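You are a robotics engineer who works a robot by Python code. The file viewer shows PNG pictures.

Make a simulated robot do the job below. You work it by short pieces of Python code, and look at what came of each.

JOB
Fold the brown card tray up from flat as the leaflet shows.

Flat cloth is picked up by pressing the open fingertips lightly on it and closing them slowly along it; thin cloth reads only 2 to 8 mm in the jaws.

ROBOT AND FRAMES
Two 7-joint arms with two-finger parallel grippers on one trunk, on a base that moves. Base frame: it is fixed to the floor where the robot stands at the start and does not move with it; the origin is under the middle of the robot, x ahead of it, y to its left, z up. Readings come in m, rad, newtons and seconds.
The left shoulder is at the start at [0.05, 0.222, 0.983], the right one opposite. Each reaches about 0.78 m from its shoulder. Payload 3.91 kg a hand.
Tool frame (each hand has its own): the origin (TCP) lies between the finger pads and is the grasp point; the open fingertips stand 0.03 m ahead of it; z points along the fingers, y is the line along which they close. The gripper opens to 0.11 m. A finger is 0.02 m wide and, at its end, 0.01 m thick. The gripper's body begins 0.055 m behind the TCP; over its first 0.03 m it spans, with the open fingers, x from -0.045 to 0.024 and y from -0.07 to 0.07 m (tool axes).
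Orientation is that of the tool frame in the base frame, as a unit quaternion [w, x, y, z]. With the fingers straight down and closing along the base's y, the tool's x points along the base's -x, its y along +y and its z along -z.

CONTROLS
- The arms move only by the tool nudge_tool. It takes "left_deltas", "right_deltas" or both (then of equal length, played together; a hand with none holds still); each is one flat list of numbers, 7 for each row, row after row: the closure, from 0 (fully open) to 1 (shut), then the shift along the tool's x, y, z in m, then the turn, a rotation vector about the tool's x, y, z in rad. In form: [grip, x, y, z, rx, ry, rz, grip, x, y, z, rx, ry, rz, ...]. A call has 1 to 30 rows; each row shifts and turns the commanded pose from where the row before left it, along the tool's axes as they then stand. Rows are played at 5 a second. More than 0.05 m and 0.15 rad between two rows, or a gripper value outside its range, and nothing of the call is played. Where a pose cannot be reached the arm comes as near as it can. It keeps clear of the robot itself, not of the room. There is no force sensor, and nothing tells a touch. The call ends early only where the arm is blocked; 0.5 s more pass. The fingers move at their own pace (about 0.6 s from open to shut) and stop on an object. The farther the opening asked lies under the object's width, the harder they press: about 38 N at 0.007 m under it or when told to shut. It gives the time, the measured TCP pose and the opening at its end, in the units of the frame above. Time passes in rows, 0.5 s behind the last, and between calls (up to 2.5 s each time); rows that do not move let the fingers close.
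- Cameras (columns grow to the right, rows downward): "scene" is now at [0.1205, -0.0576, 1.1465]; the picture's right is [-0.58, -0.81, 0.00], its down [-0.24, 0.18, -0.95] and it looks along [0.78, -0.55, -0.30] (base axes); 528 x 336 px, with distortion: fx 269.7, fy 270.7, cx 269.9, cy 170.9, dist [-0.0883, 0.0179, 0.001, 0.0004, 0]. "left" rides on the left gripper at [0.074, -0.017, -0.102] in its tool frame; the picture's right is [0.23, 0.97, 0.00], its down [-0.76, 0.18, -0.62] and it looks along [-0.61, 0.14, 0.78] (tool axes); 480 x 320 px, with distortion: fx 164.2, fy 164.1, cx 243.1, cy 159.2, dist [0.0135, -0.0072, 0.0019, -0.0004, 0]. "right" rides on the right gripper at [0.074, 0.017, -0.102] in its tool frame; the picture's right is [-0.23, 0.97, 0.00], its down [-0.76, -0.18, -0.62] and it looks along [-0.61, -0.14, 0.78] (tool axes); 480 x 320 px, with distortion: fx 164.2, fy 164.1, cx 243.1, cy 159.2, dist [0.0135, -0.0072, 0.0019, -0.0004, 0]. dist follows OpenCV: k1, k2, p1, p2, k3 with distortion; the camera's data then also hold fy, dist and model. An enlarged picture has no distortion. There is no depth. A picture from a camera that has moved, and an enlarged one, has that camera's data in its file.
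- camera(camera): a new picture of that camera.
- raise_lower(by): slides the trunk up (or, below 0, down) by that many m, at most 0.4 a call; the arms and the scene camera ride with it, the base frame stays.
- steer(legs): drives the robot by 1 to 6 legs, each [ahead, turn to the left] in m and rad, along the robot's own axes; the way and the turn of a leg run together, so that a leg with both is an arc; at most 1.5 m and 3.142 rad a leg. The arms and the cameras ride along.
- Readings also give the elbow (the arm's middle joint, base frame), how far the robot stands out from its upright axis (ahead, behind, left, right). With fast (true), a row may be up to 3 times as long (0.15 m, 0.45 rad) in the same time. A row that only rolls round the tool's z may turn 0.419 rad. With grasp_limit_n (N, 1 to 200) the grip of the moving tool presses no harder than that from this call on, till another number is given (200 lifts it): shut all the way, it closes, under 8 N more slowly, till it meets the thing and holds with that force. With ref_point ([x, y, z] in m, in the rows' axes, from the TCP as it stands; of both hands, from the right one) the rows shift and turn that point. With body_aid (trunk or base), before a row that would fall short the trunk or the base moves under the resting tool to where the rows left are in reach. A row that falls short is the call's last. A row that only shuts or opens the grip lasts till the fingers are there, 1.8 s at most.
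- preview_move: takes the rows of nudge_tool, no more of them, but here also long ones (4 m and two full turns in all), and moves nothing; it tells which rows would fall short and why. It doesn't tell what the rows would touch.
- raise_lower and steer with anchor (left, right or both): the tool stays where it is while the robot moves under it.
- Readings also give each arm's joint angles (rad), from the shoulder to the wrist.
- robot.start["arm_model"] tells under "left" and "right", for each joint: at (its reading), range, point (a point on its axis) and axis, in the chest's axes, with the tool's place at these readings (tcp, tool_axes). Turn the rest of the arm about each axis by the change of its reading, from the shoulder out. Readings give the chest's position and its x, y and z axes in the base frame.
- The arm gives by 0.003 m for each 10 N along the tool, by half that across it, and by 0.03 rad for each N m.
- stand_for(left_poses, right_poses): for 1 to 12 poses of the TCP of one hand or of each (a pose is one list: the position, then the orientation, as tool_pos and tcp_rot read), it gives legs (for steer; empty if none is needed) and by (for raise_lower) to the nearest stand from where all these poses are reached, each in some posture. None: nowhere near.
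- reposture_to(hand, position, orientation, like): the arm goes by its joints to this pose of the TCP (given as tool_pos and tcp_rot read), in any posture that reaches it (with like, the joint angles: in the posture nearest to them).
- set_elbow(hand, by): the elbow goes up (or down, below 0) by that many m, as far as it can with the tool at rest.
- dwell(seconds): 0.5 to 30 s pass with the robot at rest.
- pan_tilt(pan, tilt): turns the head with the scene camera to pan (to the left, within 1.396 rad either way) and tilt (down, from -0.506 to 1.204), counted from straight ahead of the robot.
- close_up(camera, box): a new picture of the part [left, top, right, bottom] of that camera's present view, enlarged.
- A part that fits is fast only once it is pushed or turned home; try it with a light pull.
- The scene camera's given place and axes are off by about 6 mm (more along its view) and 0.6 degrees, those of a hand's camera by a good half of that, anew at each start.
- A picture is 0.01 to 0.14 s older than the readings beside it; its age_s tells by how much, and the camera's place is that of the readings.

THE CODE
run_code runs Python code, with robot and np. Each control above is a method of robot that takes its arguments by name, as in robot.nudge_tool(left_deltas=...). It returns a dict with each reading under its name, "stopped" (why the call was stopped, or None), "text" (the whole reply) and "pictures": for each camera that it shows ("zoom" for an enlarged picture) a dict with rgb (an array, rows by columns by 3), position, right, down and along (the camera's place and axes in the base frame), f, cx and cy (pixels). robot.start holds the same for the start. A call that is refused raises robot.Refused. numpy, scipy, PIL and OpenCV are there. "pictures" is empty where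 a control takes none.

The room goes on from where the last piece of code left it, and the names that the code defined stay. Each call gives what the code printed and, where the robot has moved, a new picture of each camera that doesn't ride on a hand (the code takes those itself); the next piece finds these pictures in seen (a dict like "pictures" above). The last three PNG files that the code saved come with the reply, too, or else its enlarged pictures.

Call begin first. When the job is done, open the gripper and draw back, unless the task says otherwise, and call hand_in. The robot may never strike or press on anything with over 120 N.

Request:
begin()

```text
The code runs in /workdir/runs/start0.
t: 0.0
left_tool_pos: [0.4011, -0.0438, 1.004]
left_tcp_rot: [0.0, -0.001, 1.0, 0.0]
left_gripper_width: 0.1101
left_joint angles: [1.836, 0.016, -1.18, 1.314, 1.747, -2.011, 1.391]
left_elbow: [0.3359, 0.209, 1.0664]
right_tool_pos: [0.2714, -0.3781, 1.0866]
right_tcp_rot: [0.001, 0.0, 1.0, 0.0]
right_gripper_width: 0.1099
right_joint angles: [0.211, 2.103, 0.431, 1.784, -0.846, 2.011, -2.698]
right_elbow: [0.0324, -0.4733, 1.1424]
trunk travel left (down, up): [-0.225, 0.257]
robot x, y, heading: [0.0009, -0.0025, -0.006]
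stands out: [0.446, 0.293, 0.293, 0.546]
chest position: [0.0001, 0.0004, 0.9828]
chest axes: [[1.0, 0.0, 0.0], [0.0, 1.0, 0.0], [0.0, 0.0, 1.0]]
head pan, tilt: [-0.621, 0.305]
at 0 s; pictures: scene
```

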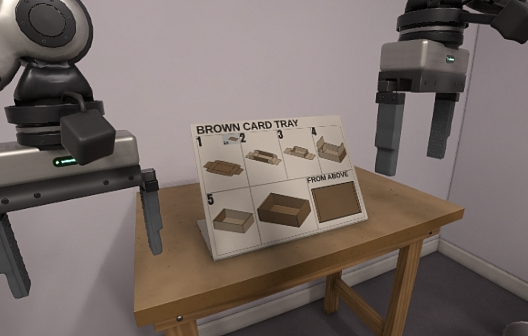

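```python
from PIL import Image
import json
print({k:v for k,v in robot.start.items() if k not in('pictures',)})
def save(p,name):
    Image.fromarray(np.asarray(p['rgb']).astype(np.uint8)).save(name)
r=robot.close_up(camera='scene',box=[185,105,375,265]); save(r['pictures']['zoom'],'a.png')
print(r['pictures']['zoom']['rgb'].shape)
r=robot.close_up(camera='scene',box=[190,120,290,190]); save(r['pictures']['zoom'],'b.png')
r=robot.close_up(camera='scene',box=[265,115,365,185]); save(r['pictures']['zoom'],'c.png')
```

```text
{'stopped': None, 'text': 't: 0.0\nleft_tool_pos: [0.4011, -0.0438, 1.004]\nleft_tcp_rot: [0.0, -0.001, 1.0, 0.0]\nleft_gripper_width: 0.1101\nleft_joint angles: [1.836, 0.016, -1.18, 1.314, 1.747, -2.011, 1.391]\nleft_elbow: [0.3359, 0.209, 1.0664]\nright_tool_pos: [0.2714, -0.3781, 1.0866]\nright_tcp_rot: [0.001, 0.0, 1.0, 0.0]\nright_gripper_width: 0.1099\nright_joint angles: [0.211, 2.103, 0.431, 1.784, -0.846, 2.011, -2.698]\nright_elbow: [0.0324, -0.4733, 1.1424]\ntrunk travel left (down, up): [-0.225, 0.257]\nrobot x, y, heading: [0.0009, -0.0025, -0.006]\nstands out: [0.446, 0.293, 0.293, 0.546]\nchest position: [0.0001, 0.0004, 0.9828]\nchest axes: [[1.0, 0.0, 0.0], [0.0, 1.0, 0.0], [0.0, 0.0, 1.0]]\nhead pan, tilt: [-0.621, 0.305]', 't': 0.0, 'left_tool_pos': [0.4011, -0.0438, 1.004], 'left_tcp_rot': [0.0, -0.001, 1.0, 0.0], 'left_gripper_width': 0.1101, 'left_joint angles': [1.836, 0.016, -1.18, 1.314, 1.747, -2.011, 1.391], 'left_elbow': [0.3359, 0.209, 1.0664], 'right_tool_pos': [0.2714, -0.3781, 1.0866], 'right_tcp_rot': [0.001, 0.0, 1.0, 0.0], 'right_gripper_width': 0.1099, 'right_joint angles': [0.211, 2.103, 0.431, 1.784, -0.846, 2.011, -2.698], 'right_elbow': [0.0324, -0.4733, 1.1424], 'trunk travel left (down, up)': [-0.225, 0.257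], 'robot x, y, heading': [0.0009, -0.0025, -0.006], 'stands out': [0.446, 0.293, 0.293, 0.546], 'chest position': [0.0001, 0.0004, 0.9828], 'chest axes': [[1.0, 0.0, 0.0], [0.0, 1.0, 0.0], [0.0, 0.0, 1.0]], 'head pan, tilt': [-0.621, 0.305], 'arm_model': {'left': {'at': [1.83591, 0.01553, -1.18072, 1.31371, 1.74777, -2.0101, 1.39155], 'range': [[-1.15192, 2.96706], [-0.40143, 2.56563], [-2.56563, 2.56563], [0.03491, 2.51327], [-2.86234, 2.86234], [-2.00713, 2.00713], [-3.00197, 3.00197]], 'point': [[0.05, 0.1578, 0.0], [0.05, 0.2222, 0.0], [0.1362, 0.2236, 0.0234], [0.3355, 0.2084, 0.0854], [0.3695, 0.1313, 0.1277], [0.4013, -0.0431, 0.211], [0.4013, -0.0431, 0.156]], 'axis': [[0.0, -1.0, 0.0], [-0.262, 0.0, 0.9651], [-0.9649, -0.0155, -0.262], [0.248, -0.3802, -0.891], [-0.1623, 0.8904, -0.4252], [-0.9838, -0.1793, 0.0002], [0.0002, -0.0001, 1.0]], 'slides': [False, False, False, False, False, False, False], 'tcp': [0.4013, -0.0431, 0.021], 'tool_axes': [[-1.0, -0.0009, 0.0002], [-0.0009, 1.0, 0.0001], [-0.0002, 0.0001, -1.0]]}, 'right': {'at': [0.21136, 2.10382, 0.4304, 1.78303, -0.84666, 2.00992, -2.69776], 'range': [[-1.15192, 2.96706], [-0.40143, 2.56563], [-2.56563, 2.56563], [0.03491, 2.51327], [-2.86234, 2.86234], [-2.00713, 2.00713], [-3.00197, 3.00197]], 'point': [[0.05, -0.1578, 0.0], [0.05, -0.2222, 0.0], [0.0405, -0.2991, 0.0444], [0.0345, -0.4743, 0.1587], [0.1112, -0.4544, 0.2099], [0.2713, -0.3783, 0.2931], [0.2713, -0.3783, 0.2381]], 'axis': [[0.0, -1.0, 0.0], [-0.9778, 0.0, -0.2098], [-0.1066, -0.8613, 0.4968], [-0.5722, 0.4618, 0.6778], [0.8174, 0.3887, 0.4252], [-0.4293, 0.9032, -0.0004], [0.0001, -0.0003, -1.0]], 'slides': [False, False, False, False, False, False, False], 'tcp': [0.2713, -0.3784, 0.1031], 'tool_axes': [[-1.0, 0.0001, -0.0001], [0.0001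, 1.0, -0.0003], [0.0001, -0.0003, -1.0]]}}}
(335, 528, 3)
at 0 s; pictures: a.png, b.png, c.png
```

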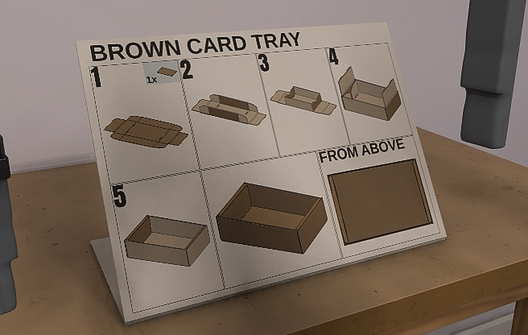

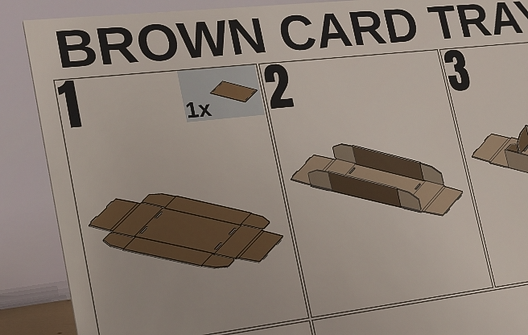

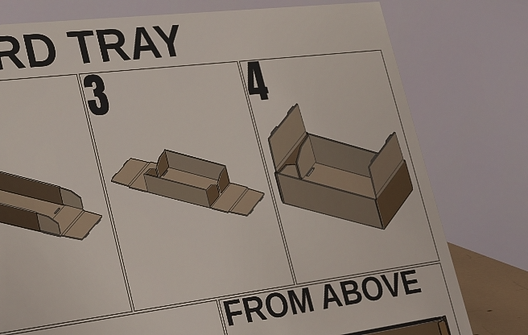

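```python
def zoom(box,cam='scene'):
    return robot.close_up(camera=cam,box=box)['pictures']['zoom']
def tile(ims,cols=2):
    ims=[np.asarray(i['rgb'] if isinstance(i,dict) else i) for i in ims]
    h=max(i.shape[0] for i in ims); w=max(i.shape[1] for i in ims)
    rows=(len(ims)+cols-1)//cols
    o=np.zeros((h*rows,w*cols,3),np.uint8)
    for k,i in enumerate(ims):
        o[(k//cols)*h:(k//cols)*h+i.shape[0],(k%cols)*w:(k%cols)*w+i.shape[1]]=i
    return o
zs=[zoom(b) for b in ([196,150,252,186],[240,138,296,174],[272,135,328,171],[304,128,360,164],[204,198,268,240],[250,185,320,232],)]
Image.fromarray(tile(zs,2)).save('a.png')
z=zoom([300,172,376,228]); save(z,'b.png')
r=robot.pan_tilt(pan=0.0,tilt=0.7); print(r['text'])
```

```text
t: 1.4
left_tool_pos: [0.4011, -0.0438, 1.004]
left_tcp_rot: [0.0, -0.001, 1.0, 0.0]
left_gripper_width: 0.1101
left_joint angles: [1.836, 0.016, -1.182, 1.314, 1.747, -2.011, 1.391]
left_elbow: [0.3359, 0.209, 1.0664]
right_tool_pos: [0.2714, -0.3781, 1.0867]
right_tcp_rot: [0.001, 0.0, 1.0, 0.0]
right_gripper_width: 0.1099
right_joint angles: [0.211, 2.103, 0.431, 1.784, -0.846, 2.011, -2.698]
right_elbow: [0.0324, -0.4733, 1.1424]
trunk travel left (down, up): [-0.225, 0.257]
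robot x, y, heading: [0.0009, -0.0025, -0.006]
stands out: [0.446, 0.293, 0.293, 0.546]
chest position: [0.0001, 0.0004, 0.9828]
chest axes: [[1.0, 0.0, 0.0], [0.0, 1.0, 0.0], [0.0, 0.0, 1.0]]
head pan, tilt: [0.0, 0.702]
at 1 s; pictures: scene, a.png, b.png
```

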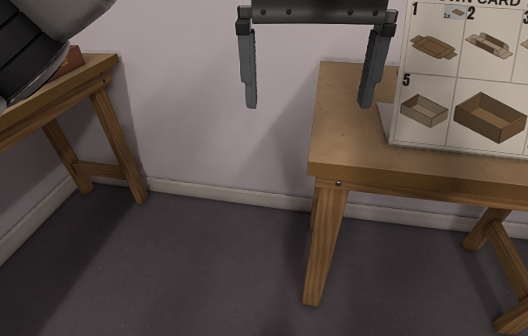

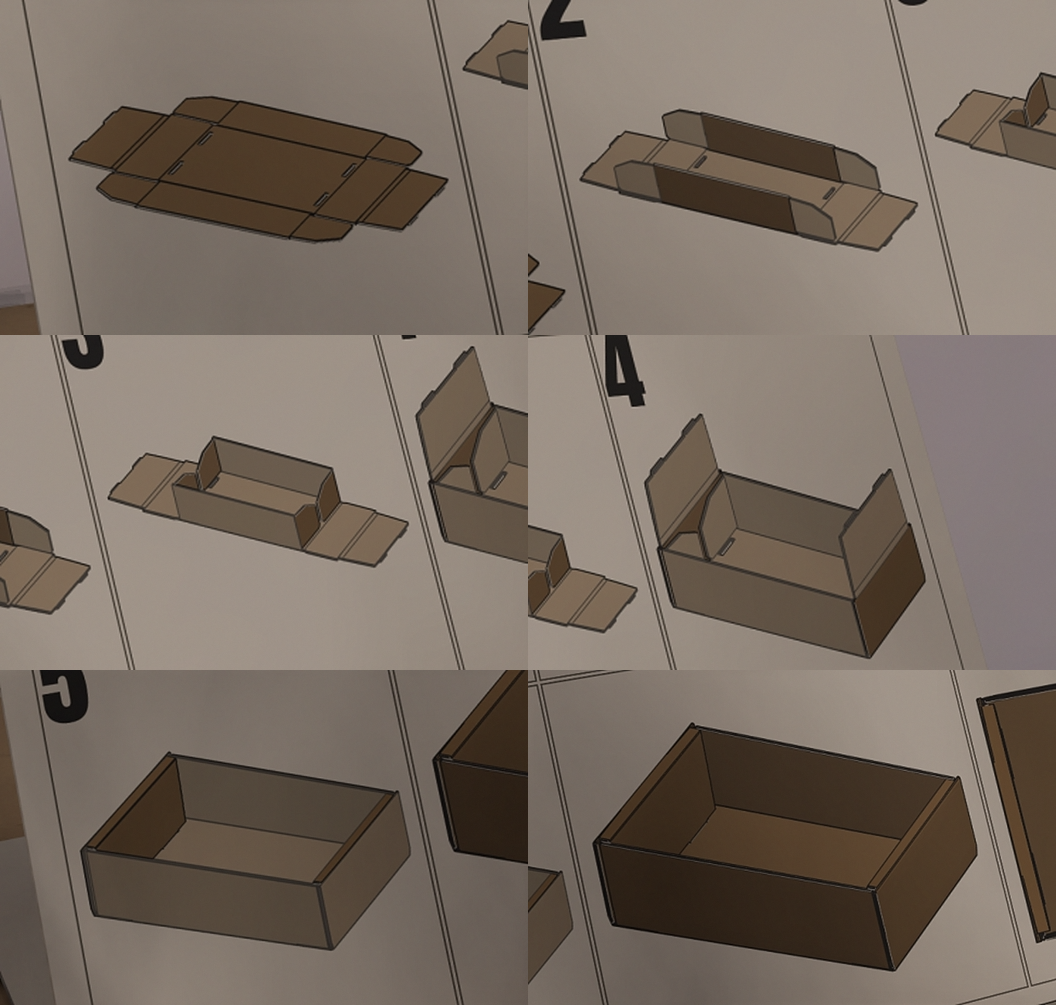

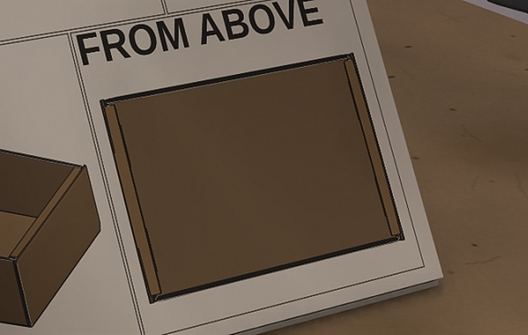

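```python
ims=[]
for pan,tilt in [(0.8,0.45),(1.39,0.45),(-1.39,0.45)]:
    r=robot.pan_tilt(pan=pan,tilt=tilt)
    ims.append(robot.camera(camera='scene')['pictures']['scene'])
ims.append(robot.camera(camera='left')['pictures']['left'])
Image.fromarray(tile(ims,2)).save('a.png')
r=robot.pan_tilt(pan=1.0,tilt=0.45)
```

```text
at 10 s; pictures: scene, a.png
```

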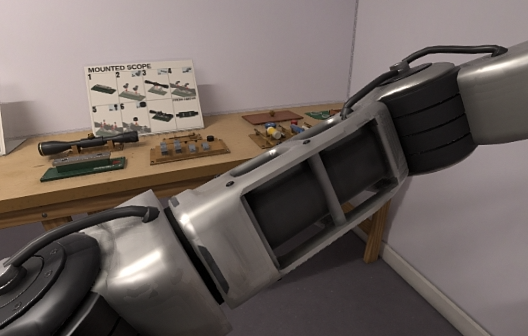

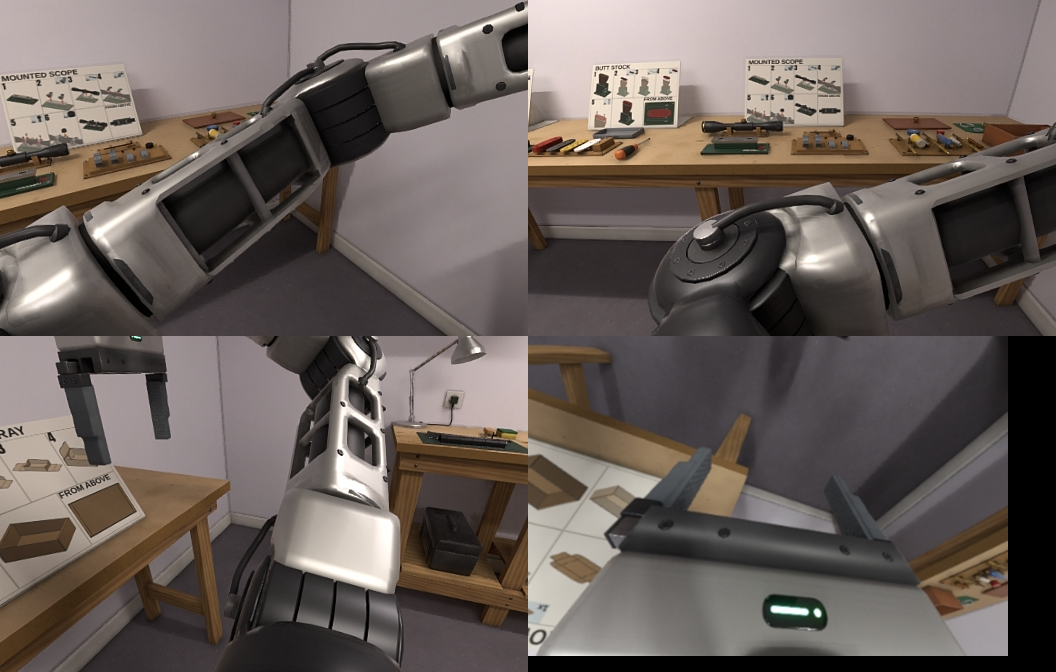

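```python
r=robot.raise_lower(by=0.25); print(r['text'])
ims=[]
for pan,tilt in [(1.39,0.5),(0.7,0.5),(-0.6,0.6),(-1.39,0.5)]:
    r=robot.pan_tilt(pan=pan,tilt=tilt)
    ims.append(robot.camera(camera='scene')['pictures']['scene'])
Image.fromarray(tile(ims,2)).save('a.png')
print({k:v for k,v in ims[0].items() if k!='rgb'})
ims2=[robot.camera(camera=c)['pictures'][c] for c in('left','right')]
Image.fromarray(tile(ims2,2)).save('b.png')
print({k:v for k,v in ims2[0].items() if k!='rgb'})
```

```text
t: 13.5
left_tool_pos: [0.4014, -0.0425, 1.2535]
left_tcp_rot: [0.0, -0.001, 1.0, 0.0]
left_gripper_width: 0.1101
left_joint angles: [1.838, 0.016, -1.18, 1.312, 1.749, -2.011, 1.391]
left_elbow: [0.337, 0.2055, 1.3171]
right_tool_pos: [0.271, -0.378, 1.3358]
right_tcp_rot: [0.001, 0.0, 1.0, 0.0]
right_gripper_width: 0.1099
right_joint angles: [0.211, 2.103, 0.431, 1.782, -0.846, 2.011, -2.697]
right_elbow: [0.0347, -0.4739, 1.3896]
trunk travel left (down, up): [-0.475, 0.007]
robot x, y, heading: [0.0009, -0.0025, -0.006]
stands out: [0.446, 0.293, 0.293, 0.546]
chest position: [-0.0004, -0.0012, 1.2312]
chest axes: [[1.0, 0.0, 0.0], [0.0, 1.0, 0.0], [0.0, 0.0, 1.0]]
head pan, tilt: [1.0, 0.452]
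{'position': array([0.0573, 0.0946, 1.3765]), 'right': array([ 0.9836, -0.1801,  0.    ]), 'down': array([-0.0863, -0.4715, -0.8776]), 'along': array([ 0.1581,  0.8632, -0.4794]), 'f': 269.7, 'cx': 269.9, 'cy': 170.9, 'fy': 270.7, 'dist': array([-0.0883,  0.0179,  0.001 ,  0.0004,  0.    ]), 'model': 'radial', 'age_s': 0.097}
{'position': array([ 0.3276, -0.0603,  1.3558]), 'right': array([-0.2293,  0.9733, -0.    ]), 'down': array([0.7609, 0.1792, 0.6236]), 'along': array([ 0.607 ,  0.143 , -0.7818]), 'f': 164.2, 'cx': 243.1, 'cy': 159.2, 'fy': 164.1, 'dist': array([ 0.0135, -0.0072,  0.0019, -0.0004,  0.    ]), 'model': 'radial', 'age_s': 0.098}
at 20 s; pictures: scene, a.png, b.png
```

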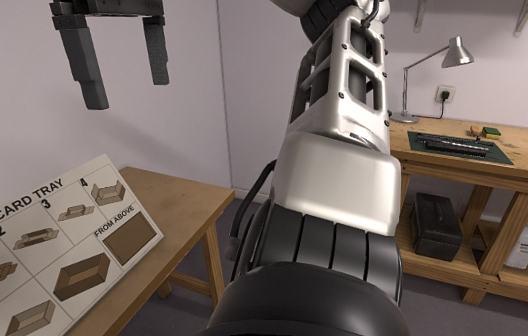

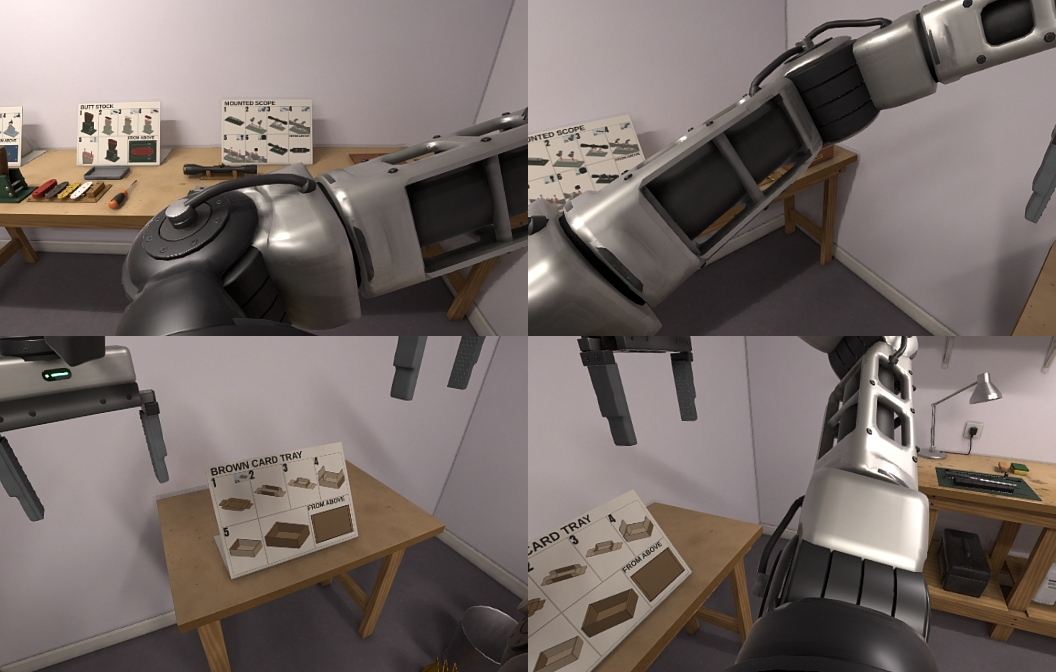

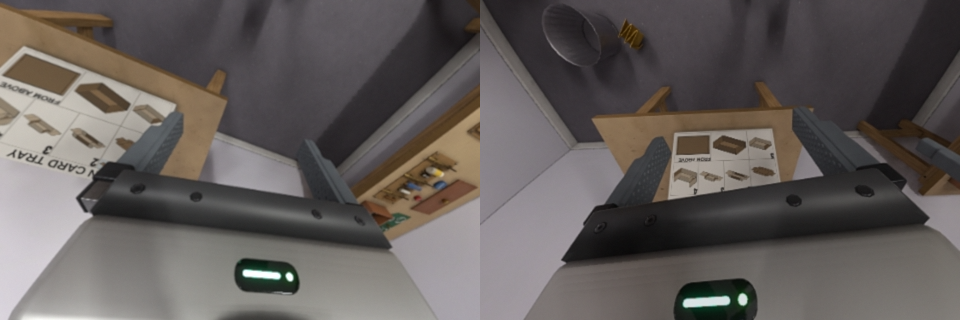

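```python
r=robot.steer(legs=[[0,3.0]]); print(r['text'])
ims=[]
for pan,tilt in [(1.2,0.4),(-0.6,0.4),(-1.2,0.4),(0,0.4)]:
    r=robot.pan_tilt(pan=pan,tilt=tilt)
    ims.append(robot.camera(camera='scene')['pictures']['scene'])
Image.fromarray(tile(ims,2)).save('a.png')
```

```text
t: 27.0
left_tool_pos: [-0.3929, 0.0883, 1.2535]
left_tcp_rot: [0.0, 0.998, -0.056, 0.0]
left_gripper_width: 0.1101
left_joint angles: [1.838, 0.014, -1.18, 1.312, 1.749, -2.011, 1.393]
left_elbow: [-0.3547, -0.1687, 1.3182]
right_tool_pos: [-0.2256, 0.4071, 1.337]
right_tcp_rot: [0.0, 0.998, -0.057, 0.0]
right_gripper_width: 0.1099
right_joint angles: [0.209, 2.105, 0.433, 1.78, -0.846, 2.012, -2.698]
right_elbow: [0.0208, 0.4735, 1.3919]
trunk travel left (down, up): [-0.474, 0.008]
robot x, y, heading: [-0.0003, 0.0005, 3.022]
stands out: [0.446, 0.293, 0.293, 0.546]
chest position: [-0.0004, -0.0012, 1.2313]
chest axes: [[-0.9935, 0.1135, 0.0], [-0.1135, -0.9935, -0.0001], [0.0, -0.0001, 1.0]]
head pan, tilt: [-1.389, 0.501]
at 35 s; pictures: scene, a.png
```

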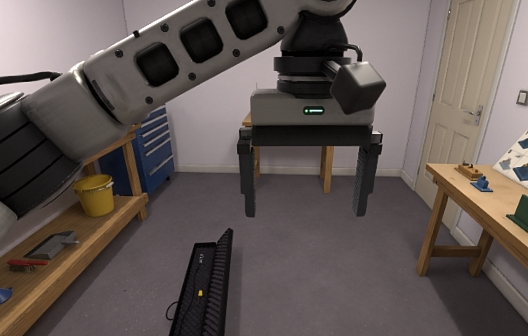

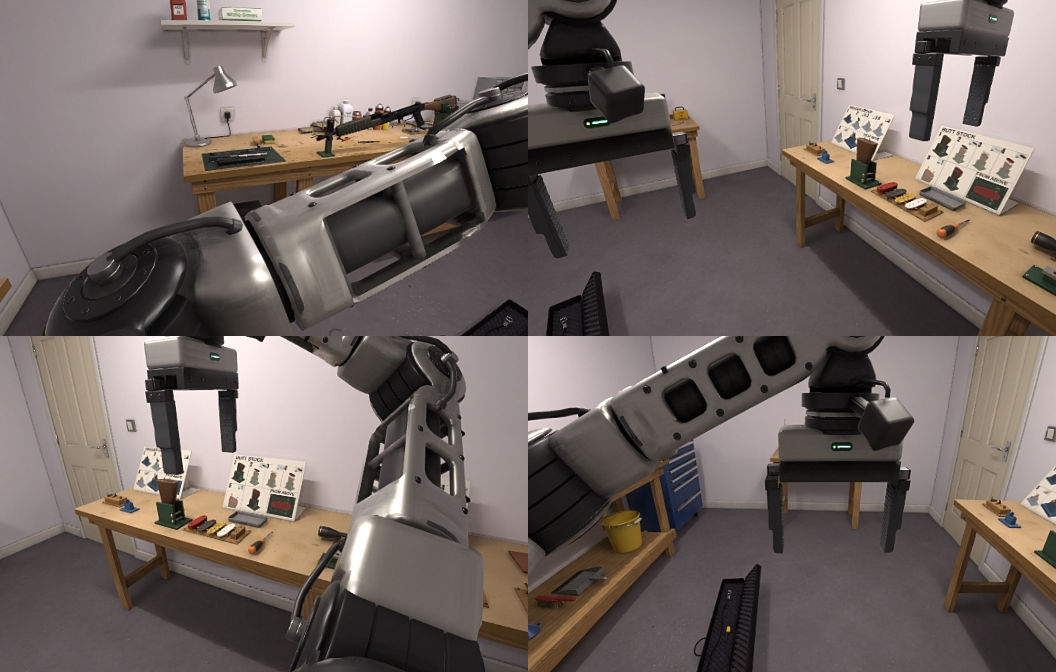

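```python
from scipy.spatial.transform import Rotation as Rot, Slerp
import cv2
def q2R(q): return Rot.from_quat([q[1],q[2],q[3],q[0]]).as_matrix()
def R2q(R):
    x,y,z,w=Rot.from_matrix(R).as_quat(); return [float(w),float(x),float(y),float(z)]
S={}
def upd(r):
    for k,v in r.items():
        if k not in('pictures','text'): S[k]=v
    if r.get('stopped'): print('STOPPED',r['stopped'])
    return r
upd(robot.dwell(seconds=0.5))
def pose(h): return np.array(S[h+'_tool_pos']),q2R(S[h+'_tcp_rot'])
def Rz(a): return Rot.from_rotvec([0,0,a]).as_matrix()
def Ry(a): return Rot.from_rotvec([0,a,0]).as_matrix()
def Rx(a): return Rot.from_rotvec([a,0,0]).as_matrix()
DOWN=np.array([[-1.,0,0],[0,1,0],[0,0,-1]])
def chest():
    return np.array(S['chest position']),np.array(S['chest axes']).T
c,C=chest()
hd=np.arctan2(C[1,0],C[0,0])
for h,s in(('left',1),('right',-1)):
    p=c+C@np.array([0.30,0.27*s,-0.12]); R=Rz(hd)@DOWN
    try:
        r=upd(robot.reposture_to(hand=h,position=p.tolist(),orientation=R2q(R)))
    except robot.Refused as e: print(e)
print(r['text'])
r=robot.pan_tilt(pan=-0.1,tilt=0.35)
z=zoom([200,70,380,190]); save(z,'a.png')
```

```text
t: 40.3
left_tool_pos: [-0.3282, -0.2347, 1.111]
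left_tcp_rot: [-0.002, 0.998, -0.056, -0.001]
left_gripper_width: 0.1101
left_joint angles: [1.503, 1.311, -1.204, 2.346, 1.772, -1.794, 1.058]
left_elbow: [-0.199, -0.4887, 1.2345]
right_tool_pos: [-0.2672, 0.3016, 1.111]
right_tcp_rot: [-0.002, 0.998, -0.057, 0.002]
right_gripper_width: 0.1099
right_joint angles: [-0.265, 2.149, 0.365, 2.346, -1.124, 1.232, -2.26]
right_elbow: [-0.0558, 0.4772, 1.3894]
trunk travel left (down, up): [-0.474, 0.008]
robot x, y, heading: [-0.0003, 0.0005, 3.022]
stands out: [0.348, 0.293, 0.569, 0.541]
chest position: [-0.0007, -0.0, 1.2327]
chest axes: [[-0.9935, 0.1139, 0.0001], [-0.1139, -0.9935, 0.0], [0.0001, 0.0, 1.0]]
head pan, tilt: [-0.002, 0.4]
at 41 s; pictures: scene, a.png
```

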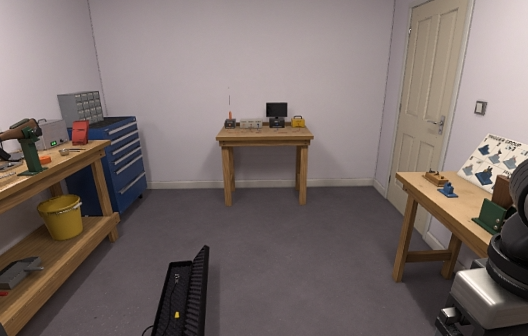

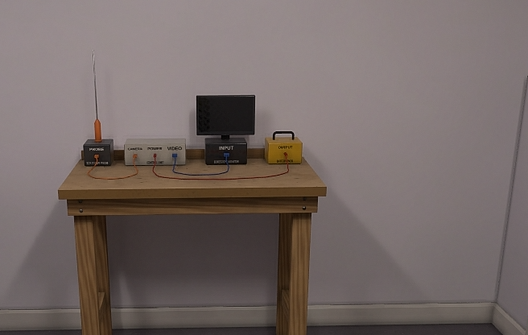

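```python
r=upd(robot.steer(legs=[[0,-1.45]])); print(r['robot x, y, heading'])
ims=[]
for pan,tilt in [(0.7,0.35),(0,0.35),(-0.5,0.35)]:
    r=robot.pan_tilt(pan=pan,tilt=tilt)
    ims.append(robot.camera(camera='scene')['pictures']['scene'])
Image.fromarray(tile(ims,2)).save('a.png')
z=zoom([200,110,400,240]); save(z,'b.png')
```

```text
[0.0004, -0.0019, 1.581]
at 50 s; pictures: scene, a.png, b.png
```

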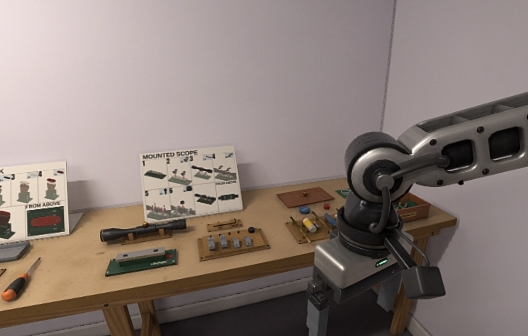

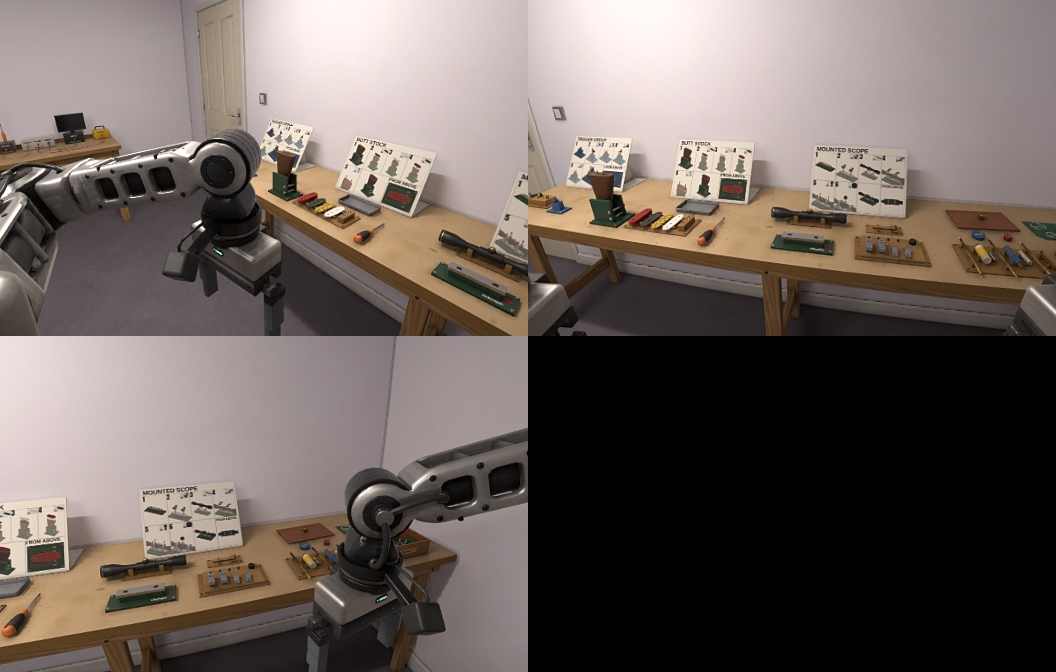

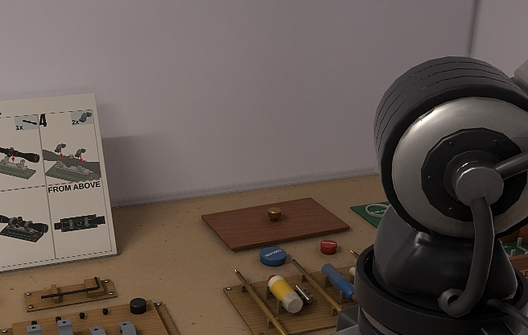

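```python
r=upd(robot.steer(legs=[[0,-2.2]])); print(r['robot x, y, heading'])
ims=[]
for pan,tilt in [(0.2,0.6),(-0.3,0.5)]:
    r=robot.pan_tilt(pan=pan,tilt=tilt)
    ims.append(robot.camera(camera='scene')['pictures']['scene'])
r=upd(robot.steer(legs=[[0,-1.3]])); print(r['robot x, y, heading'])
for pan,tilt in [(0.2,0.4),(-0.3,0.4)]:
    r=robot.pan_tilt(pan=pan,tilt=tilt)
    ims.append(robot.camera(camera='scene')['pictures']['scene'])
Image.fromarray(tile(ims,2)).save('a.png')
```

```text
[0.0009, 0.0018, -0.585]
[0.0007, 0.0002, -1.887]
at 64 s; pictures: scene, a.png
```

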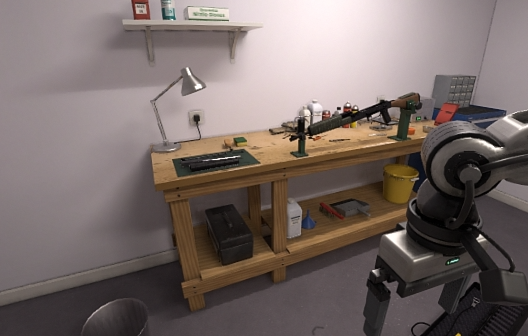

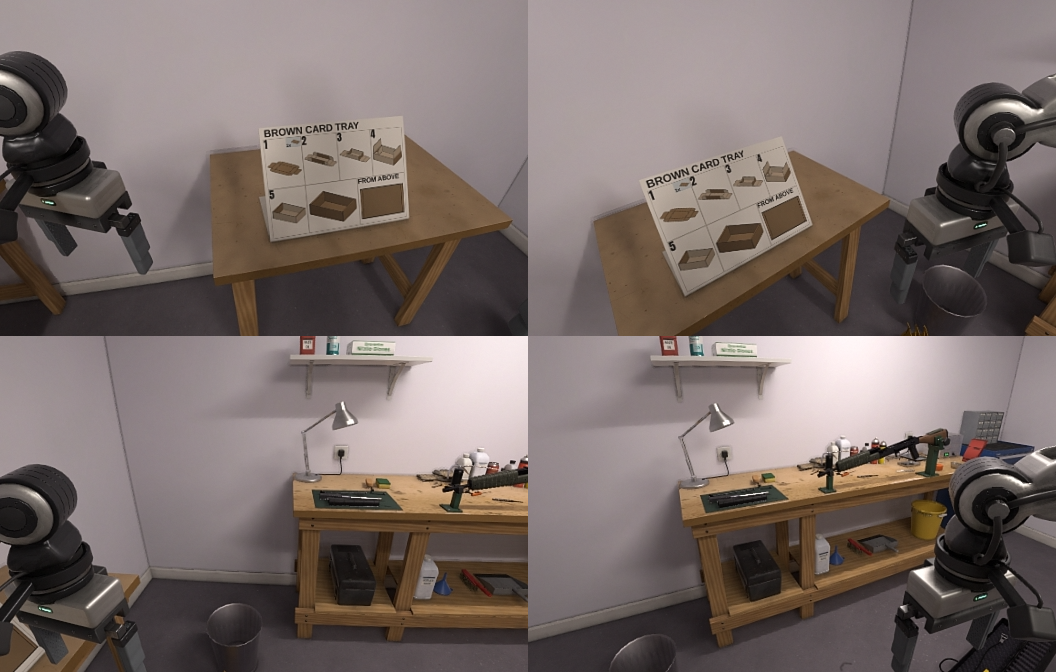

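```python
r=upd(robot.steer(legs=[[0,1.887]])); print(r['text'])
r=robot.pan_tilt(pan=-0.55,tilt=0.65)
P1=robot.camera(camera='scene')['pictures']['scene']
def big(p,name,s=2):
    im=Image.fromarray(np.asarray(p['rgb'])); im.resize((im.width*s,im.height*s),Image.BICUBIC).save(name)
big(P1,'a.png')
def Kd(p):
    K=np.array([[p['f'],0,p['cx']],[0,p.get('fy',p['f']),p['cy']],[0,0,1.]])
    d=np.array(p['dist'],float) if p.get('dist') is not None else np.zeros(5)
    return K,d
def CR(p): return np.array([p['right'],p['down'],p['along']],float).T
def ray(p,u,v):
    K,d=Kd(p)
    x=cv2.undistortPointsIter(np.array([[[u,v]]],float),K,d,None,None,(3,50,1e-9))[0,0]
    w=CR(p)@np.array([x[0],x[1],1]); return np.array(p['position'],float),w/np.linalg.norm(w)
def hit(p,u,v,z):
    o,w=ray(p,u,v); return o+w*(z-o[2])/w[2]
def proj(p,X):
    X=np.atleast_2d(np.array(X,float)); K,d=Kd(p)
    Xc=(X-np.array(p['position']))@CR(p)
    return cv2.projectPoints(Xc,np.zeros(3),np.zeros(3),K,d)[0][:,0]
def tri(obs):
    A=np.zeros((3,3));b=np.zeros(3)
    rs=[ray(*o) for o in obs]
    for o,w in rs:
        M=np.eye(3)-np.outer(w,w);A+=M;b+=M@o
    X=np.linalg.solve(A,b)
    return X,[float(np.linalg.norm(np.cross(X-o,w))) for o,w in rs]
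P0=robot.start['pictures']['scene']
big(P0,'b.png')
```

```text
t: 69.0
left_tool_pos: [0.2925, 0.279, 1.1121]
left_tcp_rot: [0.0, -0.015, 1.0, 0.0]
left_gripper_width: 0.1101
left_joint angles: [1.499, 1.311, -1.203, 2.344, 1.77, -1.796, 1.054]
left_elbow: [0.1322, 0.5069, 1.2326]
right_tool_pos: [0.3082, -0.2613, 1.1106]
right_tcp_rot: [-0.001, -0.014, 1.0, -0.002]
right_gripper_width: 0.1099
right_joint angles: [-0.267, 2.147, 0.367, 2.344, -1.126, 1.232, -2.262]
right_elbow: [0.1269, -0.465, 1.3921]
trunk travel left (down, up): [-0.474, 0.008]
robot x, y, heading: [0.0008, 0.0027, 0.029]
stands out: [0.349, 0.293, 0.569, 0.541]
chest position: [-0.0007, 0.0001, 1.2327]
chest axes: [[0.9996, 0.0275, 0.0], [-0.0275, 0.9996, -0.0001], [0.0, 0.0001, 1.0]]
head pan, tilt: [-0.298, 0.4]
at 70 s; pictures: scene, a.png, b.png
```

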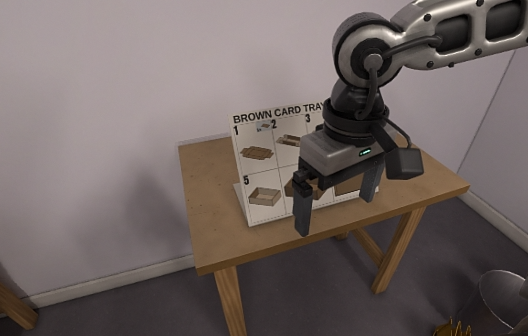

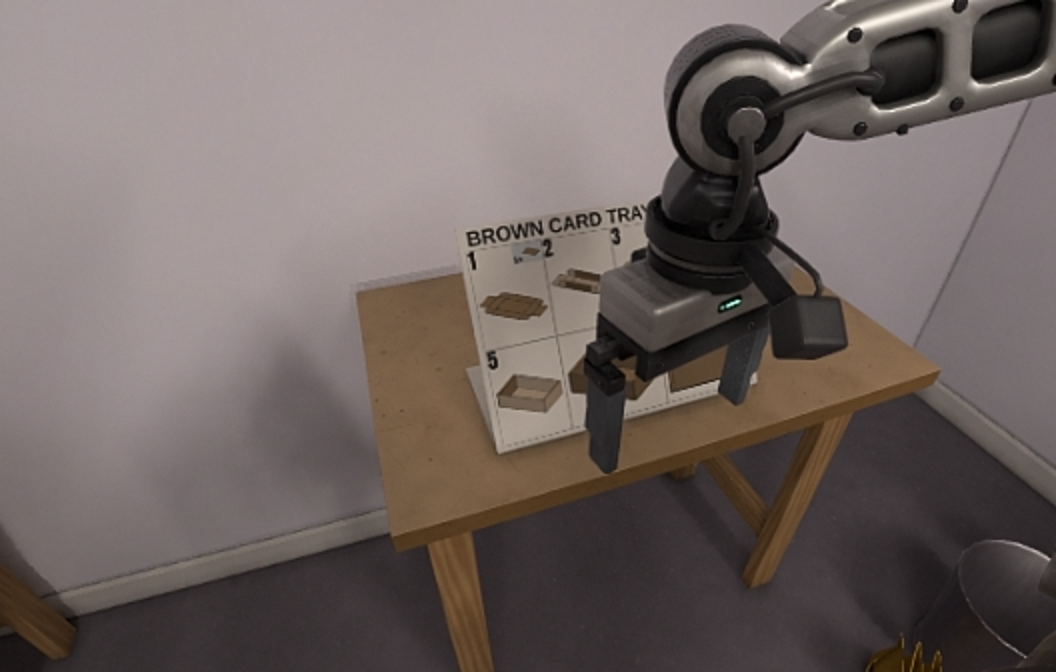

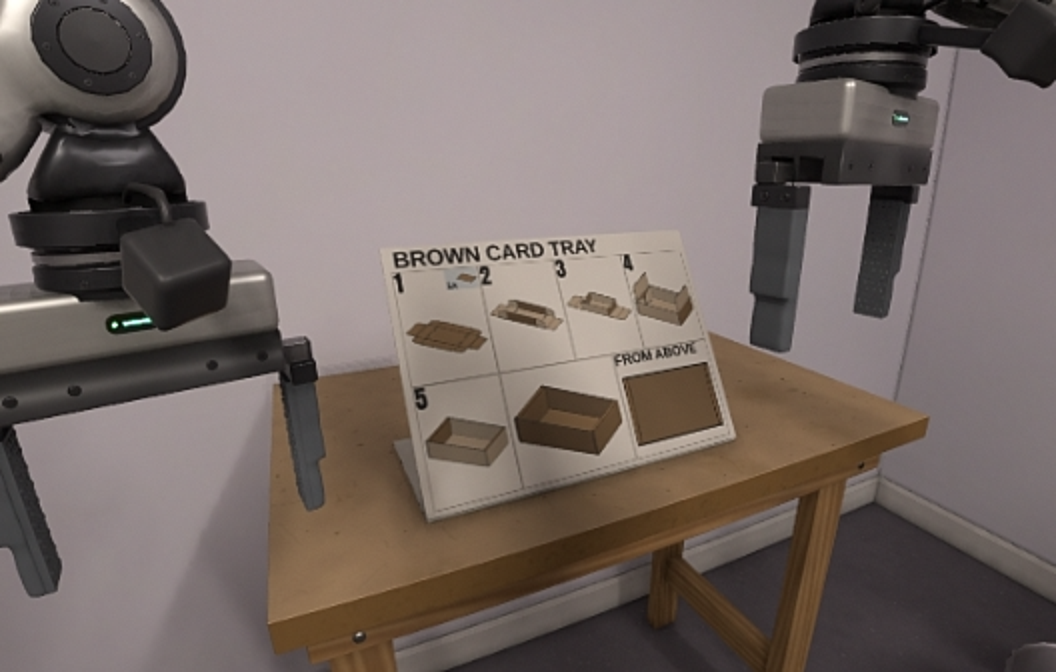

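```python
for n,a,b in [('near left',(270,625),(394,537)),('near right',(928,417),(941,368)),('far left',(273,385),(357,293)),('leaf BL',(428,520),(499,452)),('leaf TL',(380,248),(456,227)),('foot',(393,442),(466,369))]:
    print(n,tri([(P0,a[0]/2-.25,a[1]/2-.25),(P1,b[0]/2-.25,b[1]/2-.25)]))
print(hit(P0,735/2,440/2,0.8))
```

```text
near left (array([ 0.52024177, -0.07288314,  0.80000096]), [0.0014503564874431992, 0.0014503564874431933])
near right (array([ 0.36759185, -0.98875407,  0.78904703]), [0.00023369959048399522, 0.00023369959048392413])
far left (array([ 1.09062784, -0.17772757,  0.79788967]), [0.0014711798716702874, 0.0014711798716701826])
leaf BL (array([ 0.57772321, -0.2409075 ,  0.80044355]), [0.0012475618502121562, 0.0012475618502121044])
leaf TL (array([ 0.72630667, -0.26679942,  1.06546889]), [0.0010121683378651112, 0.0010121683378651138])
foot (array([ 0.75784295, -0.27171633,  0.80419024]), [0.0007070038624786355, 0.0007070038624786265])
[ 0.49672672 -0.65502804  0.8       ]
at 70 s; pictures: none, as the robot has not moved
```

```python
def rows_to(h,wps,grip,step=0.04,astep=0.13,start=None):
    p,R=start if start is not None else pose(h)
    rows=[]
    for (p1,R1) in wps:
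        p1=np.array(p1,float)
        rv=Rot.from_matrix(R.T@R1).as_rotvec()
        n=max(1,int(np.ceil(max(np.linalg.norm(p1-p)/step,np.linalg.norm(rv)/astep))))
        dp=(p1-p)/n; dR=Rot.from_rotvec(rv/n).as_matrix()
        for i in range(n):
            rows.append([grip]+list(R.T@dp)+list(rv/n)); R=R@dR; p=p+dp
    return rows
def flat(rows): return [float(x) for r in rows for x in r]
R=Rz(-0.18)@Ry(-0.45)@DOWN
rows=rows_to('right',[([0.40,-0.35,1.3],pose('right')[1]),([0.70,-0.42,1.35],R)],0)
print(len(rows)); print(robot.preview_move(right_deltas=flat(rows))['text'])
```

```text
14
right hand would fall short: row 11, 12, 13, 14 (row 11: joint 7 at its end (1 is at the shoulder); short by 0.019 m and 0.035 rad; no clear posture reaches the last pose from here; it does with the base 0.2 m ahead and 0.0 to the left; with body_aid the robot looks for a place from which the rows are in reach)
at 70 s; pictures: scene
```

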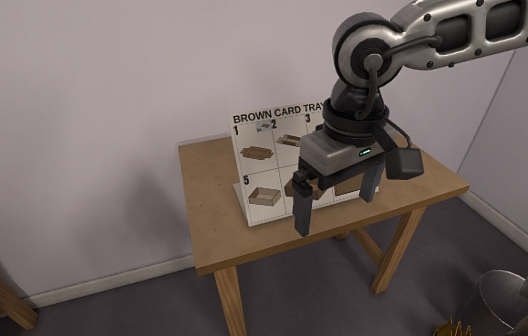

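```python
AM=robot.start['arm_model']
def fk(h,q,full=False):
    m=AM[h]; R=np.eye(3); t=np.zeros(3); pts=[];axs=[]
    for i in range(7):
        a=np.array(m['axis'][i]);a=a/np.linalg.norm(a); p=np.array(m['point'][i])
        pts.append(R@p+t); axs.append(R@a)
        Ri=Rot.from_rotvec(a*(q[i]-m['at'][i])).as_matrix()
        t=R@(p-Ri@p)+t; R=R@Ri
    P=R@np.array(m['tcp'])+t; T=R@np.array(m['tool_axes']).T
    return (P,T,np.array(pts),np.array(axs)) if full else (P,T)
def ik(h,p,R,q0,iters=100,center=0.02):
    # p,R in chest frame
    rg=np.array(AM[h]['range']); q=np.array(q0,float); mid=rg.mean(1); hw=(rg[:,1]-rg[:,0])/2
    for it in range(iters):
        P,T,pts,axs=fk(h,q,True)
        e=np.r_[p-P,0.3*Rot.from_matrix(R@T.T).as_rotvec()]
        J=np.vstack([np.cross(axs,P-pts).T,0.3*axs.T])
        Ji=J.T@np.linalg.inv(J@J.T+1e-4*np.eye(6))
        dq=Ji@e
        if it<iters-10: dq+=(np.eye(7)-Ji@J)@(-center*10*((q-mid)/hw)**3)
        n=np.abs(dq).max()
        if n>0.3: dq*=0.3/n
        q=np.clip(q+dq,rg[:,0],rg[:,1])
    P,T=fk(h,q)
    return q,np.linalg.norm(p-P)+0.3*np.linalg.norm(Rot.from_matrix(R@T.T).as_rotvec())
def tochest(p,R):
    c,C=chest(); return C.T@(np.array(p)-c),C.T@R
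def margin(h,q):
    rg=np.array(AM[h]['range']); return np.minimum(q-rg[:,0],rg[:,1]-q)
def iks(h,p,R,n=12,ch=False,seed=0):
    rng=np.random.default_rng(seed); rg=np.array(AM[h]['range'])
    pc,Rc=(np.array(p),R) if ch else tochest(p,R); out=[]
    for k in range(n):
        q,e=ik(h,pc,Rc,rng.uniform(rg[:,0],rg[:,1])*0.7+0.3*rg.mean(1),60)
        if e<2e-3 and not any(np.abs(q-o).max()<0.3 for o in out): out.append(q)
    out.sort(key=lambda q:-margin(h,q).min())
    return out
for h in('left','right'):
    print(fk(h,S[h+'_joint angles'])[0],tochest(*pose(h))[0])
R=Rz(-0.18)@Ry(-0.45)@DOWN
for q in iks('right',[0.62,-0.42,1.33],R,20): print(q.round(2),margin('right',q).min().round(2),fk('right',q,True)[2][3].round(2))
print()
for q in iks('right',[0.4,-0.25,-0.15],DOWN,20,True): print(q.round(2),margin('right',q).min().round(2),fk('right',q,True)[2][3].round(2))
```

```text
[ 0.30032995  0.27161713 -0.12149751] [ 0.30075247  0.2707375  -0.12057211]
[ 0.30090028 -0.26894246 -0.12127701] [ 0.30158794 -0.26977798 -0.12212614]
[ 2.01  0.52 -1.17  0.38  1.11 -1.69  0.01] 0.31 [ 0.29 -0.35  0.12]
[ 1.97  0.19  0.98  0.38 -1.08 -1.7  -0.33] 0.31 [ 0.31 -0.3   0.12]
[ 1.94  0.48 -0.78  0.38  0.74 -1.75 -0.04] 0.26 [ 0.3  -0.35  0.11]
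[ 1.9   0.29  0.35  0.38 -0.41 -1.78 -0.24] 0.23 [ 0.31 -0.31  0.11]
[ 1.89  0.4  -0.27  0.38  0.24 -1.79 -0.12] 0.22 [ 0.31 -0.33  0.11]

[ 1.63  1.05 -1.51  1.99 -1.5   1.67 -2.2 ] 0.34 [ 0.22 -0.47  0.01]
[ 1.54  1.04 -1.4   1.99  1.62 -1.71  0.95] 0.29 [ 0.22 -0.47 -0.  ]
[-0.75  2.3   0.67  1.99  1.98 -1.18  0.82] 0.26 [ 0.2  -0.44  0.14]
at 70 s; pictures: none, as the robot has not moved
```

```python
def go(h,wps,grip,step=0.04,astep=0.13,**kw):
    rows=rows_to(h,wps,grip,step,astep)
    for i in range(0,len(rows),30):
        r=upd(robot.nudge_tool(**{h+'_deltas':flat(rows[i:i+30])},**kw))
        if r.get('stopped'): break
    p,R=pose(h); e=p-np.array(wps[-1][0]); ea=np.linalg.norm(Rot.from_matrix(R.T@wps[-1][1]).as_rotvec())
    print(h,p.round(4),'err',(e*1000).round(1),round(ea,3),'w',S[h+'_gripper_width'],'mrg',margin(h,np.array(S[h+'_joint angles'])).min().round(2))
    return r
def cam(c): return robot.camera(camera=c)['pictures'][c]
r=upd(robot.reposture_to(hand='right',position=[0.38,-0.27,1.25],orientation=R2q(DOWN),like=[1.8,0.9,-1.3,1.8,1.6,-1.8,0.9]))
print(S['right_joint angles'])
go('right',[([0.62,-0.42,1.33],R)],0)
p=cam('right'); big(p,'a.png')
```

```text
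Traceback (most recent call last):
  File "code13", line 10, in <module>
    r=upd(robot.reposture_to(hand='right',position=[0.38,-0.27,1.25],orientation=R2q(DOWN),like=[1.8,0.9,-1.3,1.8,1.6,-1.8,0.9]))
          ~~~~~~~~~~~~~~~~~~^^^^^^^^^^^^^^^^^^^^^^^^^^^^^^^^^^^^^^^^^^^^^^^^^^^^^^^^^^^^^^^^^^^^^^^^^^^^^^^^^^^^^^^^^^^^^^^^^^^^
Refused: it found no way there; nothing moved
at 70 s; pictures: scene
```

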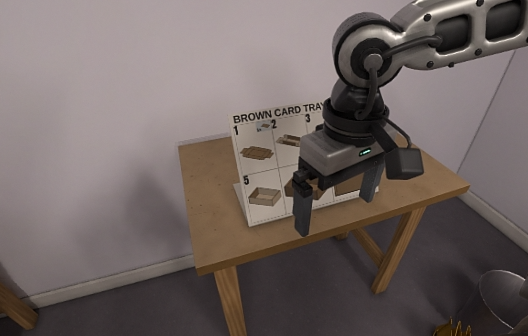

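```python
upd(robot.steer(legs=[[0,-0.9]]))
R=Rz(-0.4)@Ry(-0.35)@DOWN
p0,R0=pose('left')
wps=[([0.5,-0.15,1.28],Rz(-0.6)@Ry(-0.35)@DOWN),([0.68,-0.38,1.30],R)]
print(robot.preview_move(left_deltas=flat(rows_to('left',wps,0)))['text'])
go('left',wps,0)
p=cam('left'); big(p,'a.png')
```

```text
left hand would fall short: row 12, 13, 14 (row 12: the arm is stretched; short by 0.009 m and 0.0 rad; no clear posture reaches the last pose from here; it does with the base 0.2 m ahead and 0.0 to the left; with body_aid the robot looks for a place from which the rows are in reach)
left [ 0.6299 -0.3151  1.2943] err [-50.1  64.9  -5.7] 0.057 w 0.1101 mrg 0.09
at 76 s; pictures: scene, a.png
```

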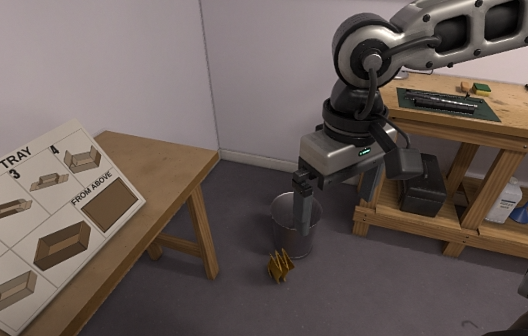

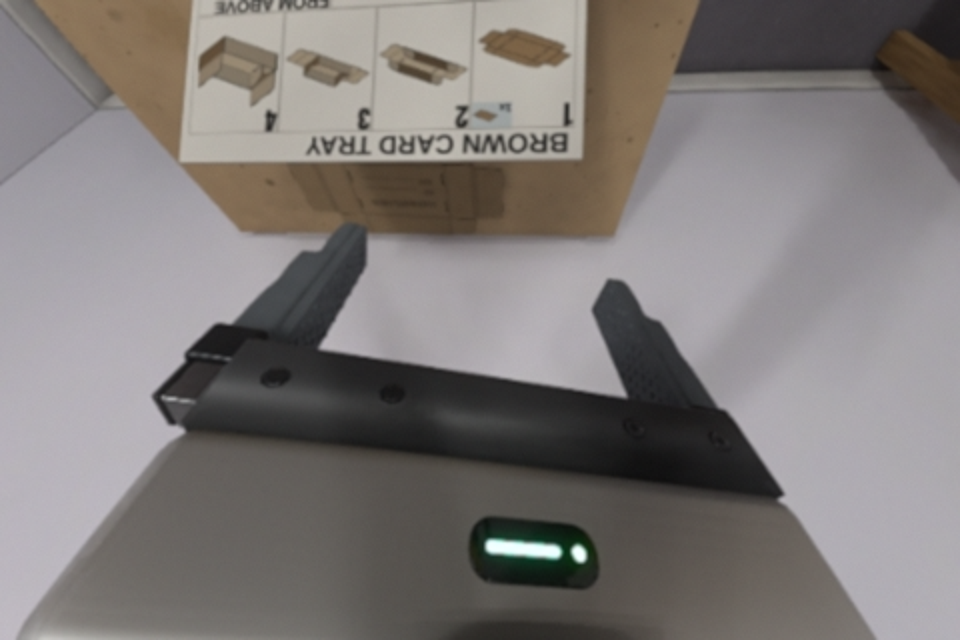

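```python
z=zoom([130,60,280,140],'left'); big(z,'a.png')
print({k:v for k,v in z.items() if k!='rgb'})
for uv in [(70,617),(380,533)]: print(hit(P1,uv[0]/2,uv[1]/2,0))
for uv in [(920,398),(1050,492)]: print(hit(P1,uv[0]/2,uv[1]/2,0))
sc=seen['scene']
for n,uv in [('corner',(218,163)),('bin',(297,250)),('spring',(280,275)),('benchleg',(357,233))]: print(n,hit(sc,*uv,0))
print(hit(P1,65/2,655/2,0))
for uv in [(240,230),(615,235),(290,170),(503,170),(503,217),(320,205)]: print(hit(p,uv[0]/2,uv[1]/2,0.8))
```

```text
{'position': array([ 0.5283, -0.2845,  1.3657]), 'right': array([ 0.2374,  0.9683, -0.0781]), 'down': array([ 0.5286, -0.0614,  0.8466]), 'along': array([ 0.815 , -0.2423, -0.5264]), 'f': 527.4, 'cx': 361.3, 'cy': 350.1, 'age_s': 0.123}
[1.26228257 0.7266789  0.        ]
[ 1.12031355 -0.08599285  0.        ]
[ 0.65071087 -2.02661774  0.        ]
[ 0.16135495 -1.97779575  0.        ]
corner [ 0.75561361 -1.95535646  0.        ]
bin [ 0.01598551 -1.14288625  0.        ]
spring [ 0.09953218 -0.96059277  0.        ]
benchleg [-0.36322189 -1.32591073  0.        ]
[1.15479286 0.72850414 0.        ]
[ 0.93121533 -1.05474961  0.8       ]
[ 1.09505882 -0.17266206  0.8       ]
[ 0.81386439 -0.80324508  0.8       ]
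[ 0.89259335 -0.38667769  0.8       ]
[ 1.00232707 -0.40858531  0.8       ]
[ 0.9005998  -0.79957537  0.8       ]
at 76 s; pictures: a.png
```

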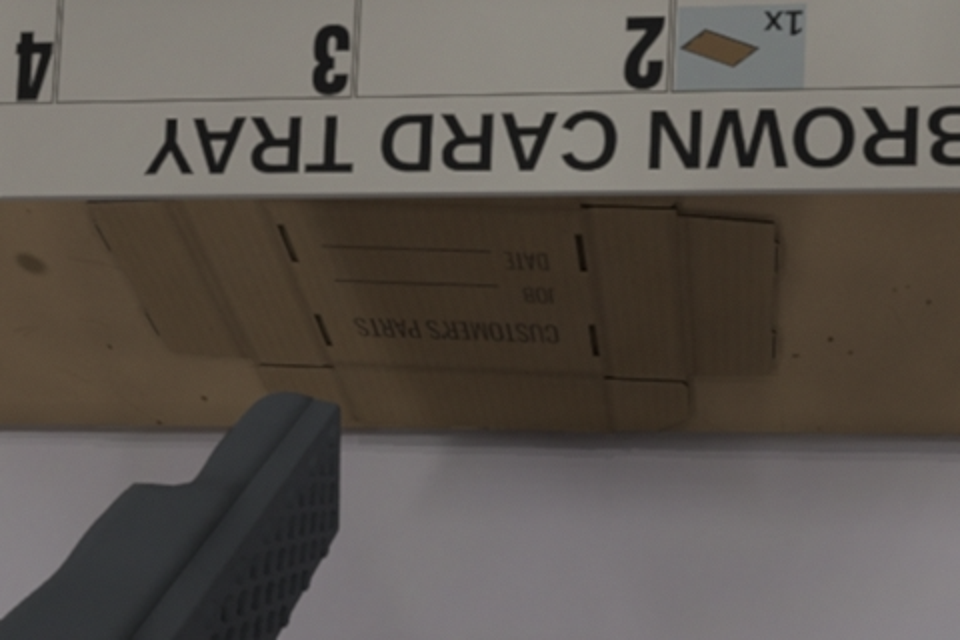

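```python
c,C=chest(); hd=np.arctan2(C[1,0],C[0,0])
go('left',[(c+C@np.array([0.36,0.25,0.0]),Rz(hd)@DOWN)],0)
print(S['left_joint angles'])
q0=np.array(S['right_joint angles']); q1=np.array([1.7,1.1,-1.35,2.0,1.65,-1.85,1.0])
for t in np.linspace(0,1,9):
    P,T,pts,_=fk('right',q0+(q1-q0)*t,True); print(round(t,2),P.round(2),T[:,2].round(2),pts[3].round(2))
```

```text
left [ 0.4222 -0.1202  1.2351] err [ 0.5 -2.3  2.3] 0.003 w 0.1101 mrg 0.09
[2.094, 1.019, -1.532, 1.934, 2.019, -1.913, 0.998]
0.0 [ 0.3  -0.27 -0.12] [-0. -0. -1.] [ 0.11 -0.47  0.16]
0.12 [ 0.33 -0.21 -0.08] [ 0.2   0.54 -0.82] [ 0.07 -0.49  0.13]
0.25 [ 0.39 -0.2   0.01] [ 0.52  0.77 -0.37] [ 0.05 -0.51  0.09]
0.38 [ 0.45 -0.26  0.08] [0.79 0.61 0.03] [ 0.05 -0.52  0.05]
0.5 [ 0.49 -0.33  0.09] [0.96 0.27 0.12] [ 0.06 -0.52  0.02]
0.62 [ 0.51 -0.36  0.04] [ 0.99  0.03 -0.12] [ 0.09 -0.52 -0.01]
0.75 [ 0.51 -0.35 -0.03] [ 0.86 -0.01 -0.51] [ 0.13 -0.51 -0.02]
0.88 [ 0.47 -0.31 -0.08] [ 0.53  0.02 -0.85] [ 0.17 -0.5  -0.01]
1.0 [ 0.4  -0.28 -0.08] [ 0.09 -0.07 -0.99] [ 0.2  -0.48  0.02]
at 79 s; pictures: scene
```

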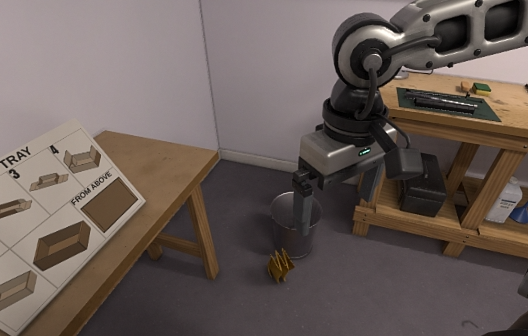

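```python
def goq(h,q):
    c,C=chest(); P,T=fk(h,q)
    r=upd(robot.reposture_to(hand=h,position=(c+C@P).tolist(),orientation=R2q(C@T),like=[float(x) for x in q]))
    print(h,S[h+'_joint angles'])
for t in (0.33,0.67,1.0):
    goq('right',q0+(q1-q0)*t)
c,C=chest()
go('right',[(c+C@np.array([0.33,-0.25,-0.02]),Rz(hd)@DOWN)],0)
print(S['right_joint angles'])
```

```text
right [0.396, 1.799, -0.213, 2.231, -0.218, 0.22, -1.178]
right [0.906, 1.436, -0.648, 2.122, 0.719, -0.834, -0.077]
right [1.693, 1.1, -1.325, 1.997, 1.649, -1.868, 0.997]
right [ 0.0147 -0.4112  1.214 ] err [-1.7  2.5  1.7] 0.005 w 0.1099 mrg 0.07
[1.946, 1.094, -1.361, 2.094, 2.014, -1.941, 1.108]
at 86 s; pictures: scene
```

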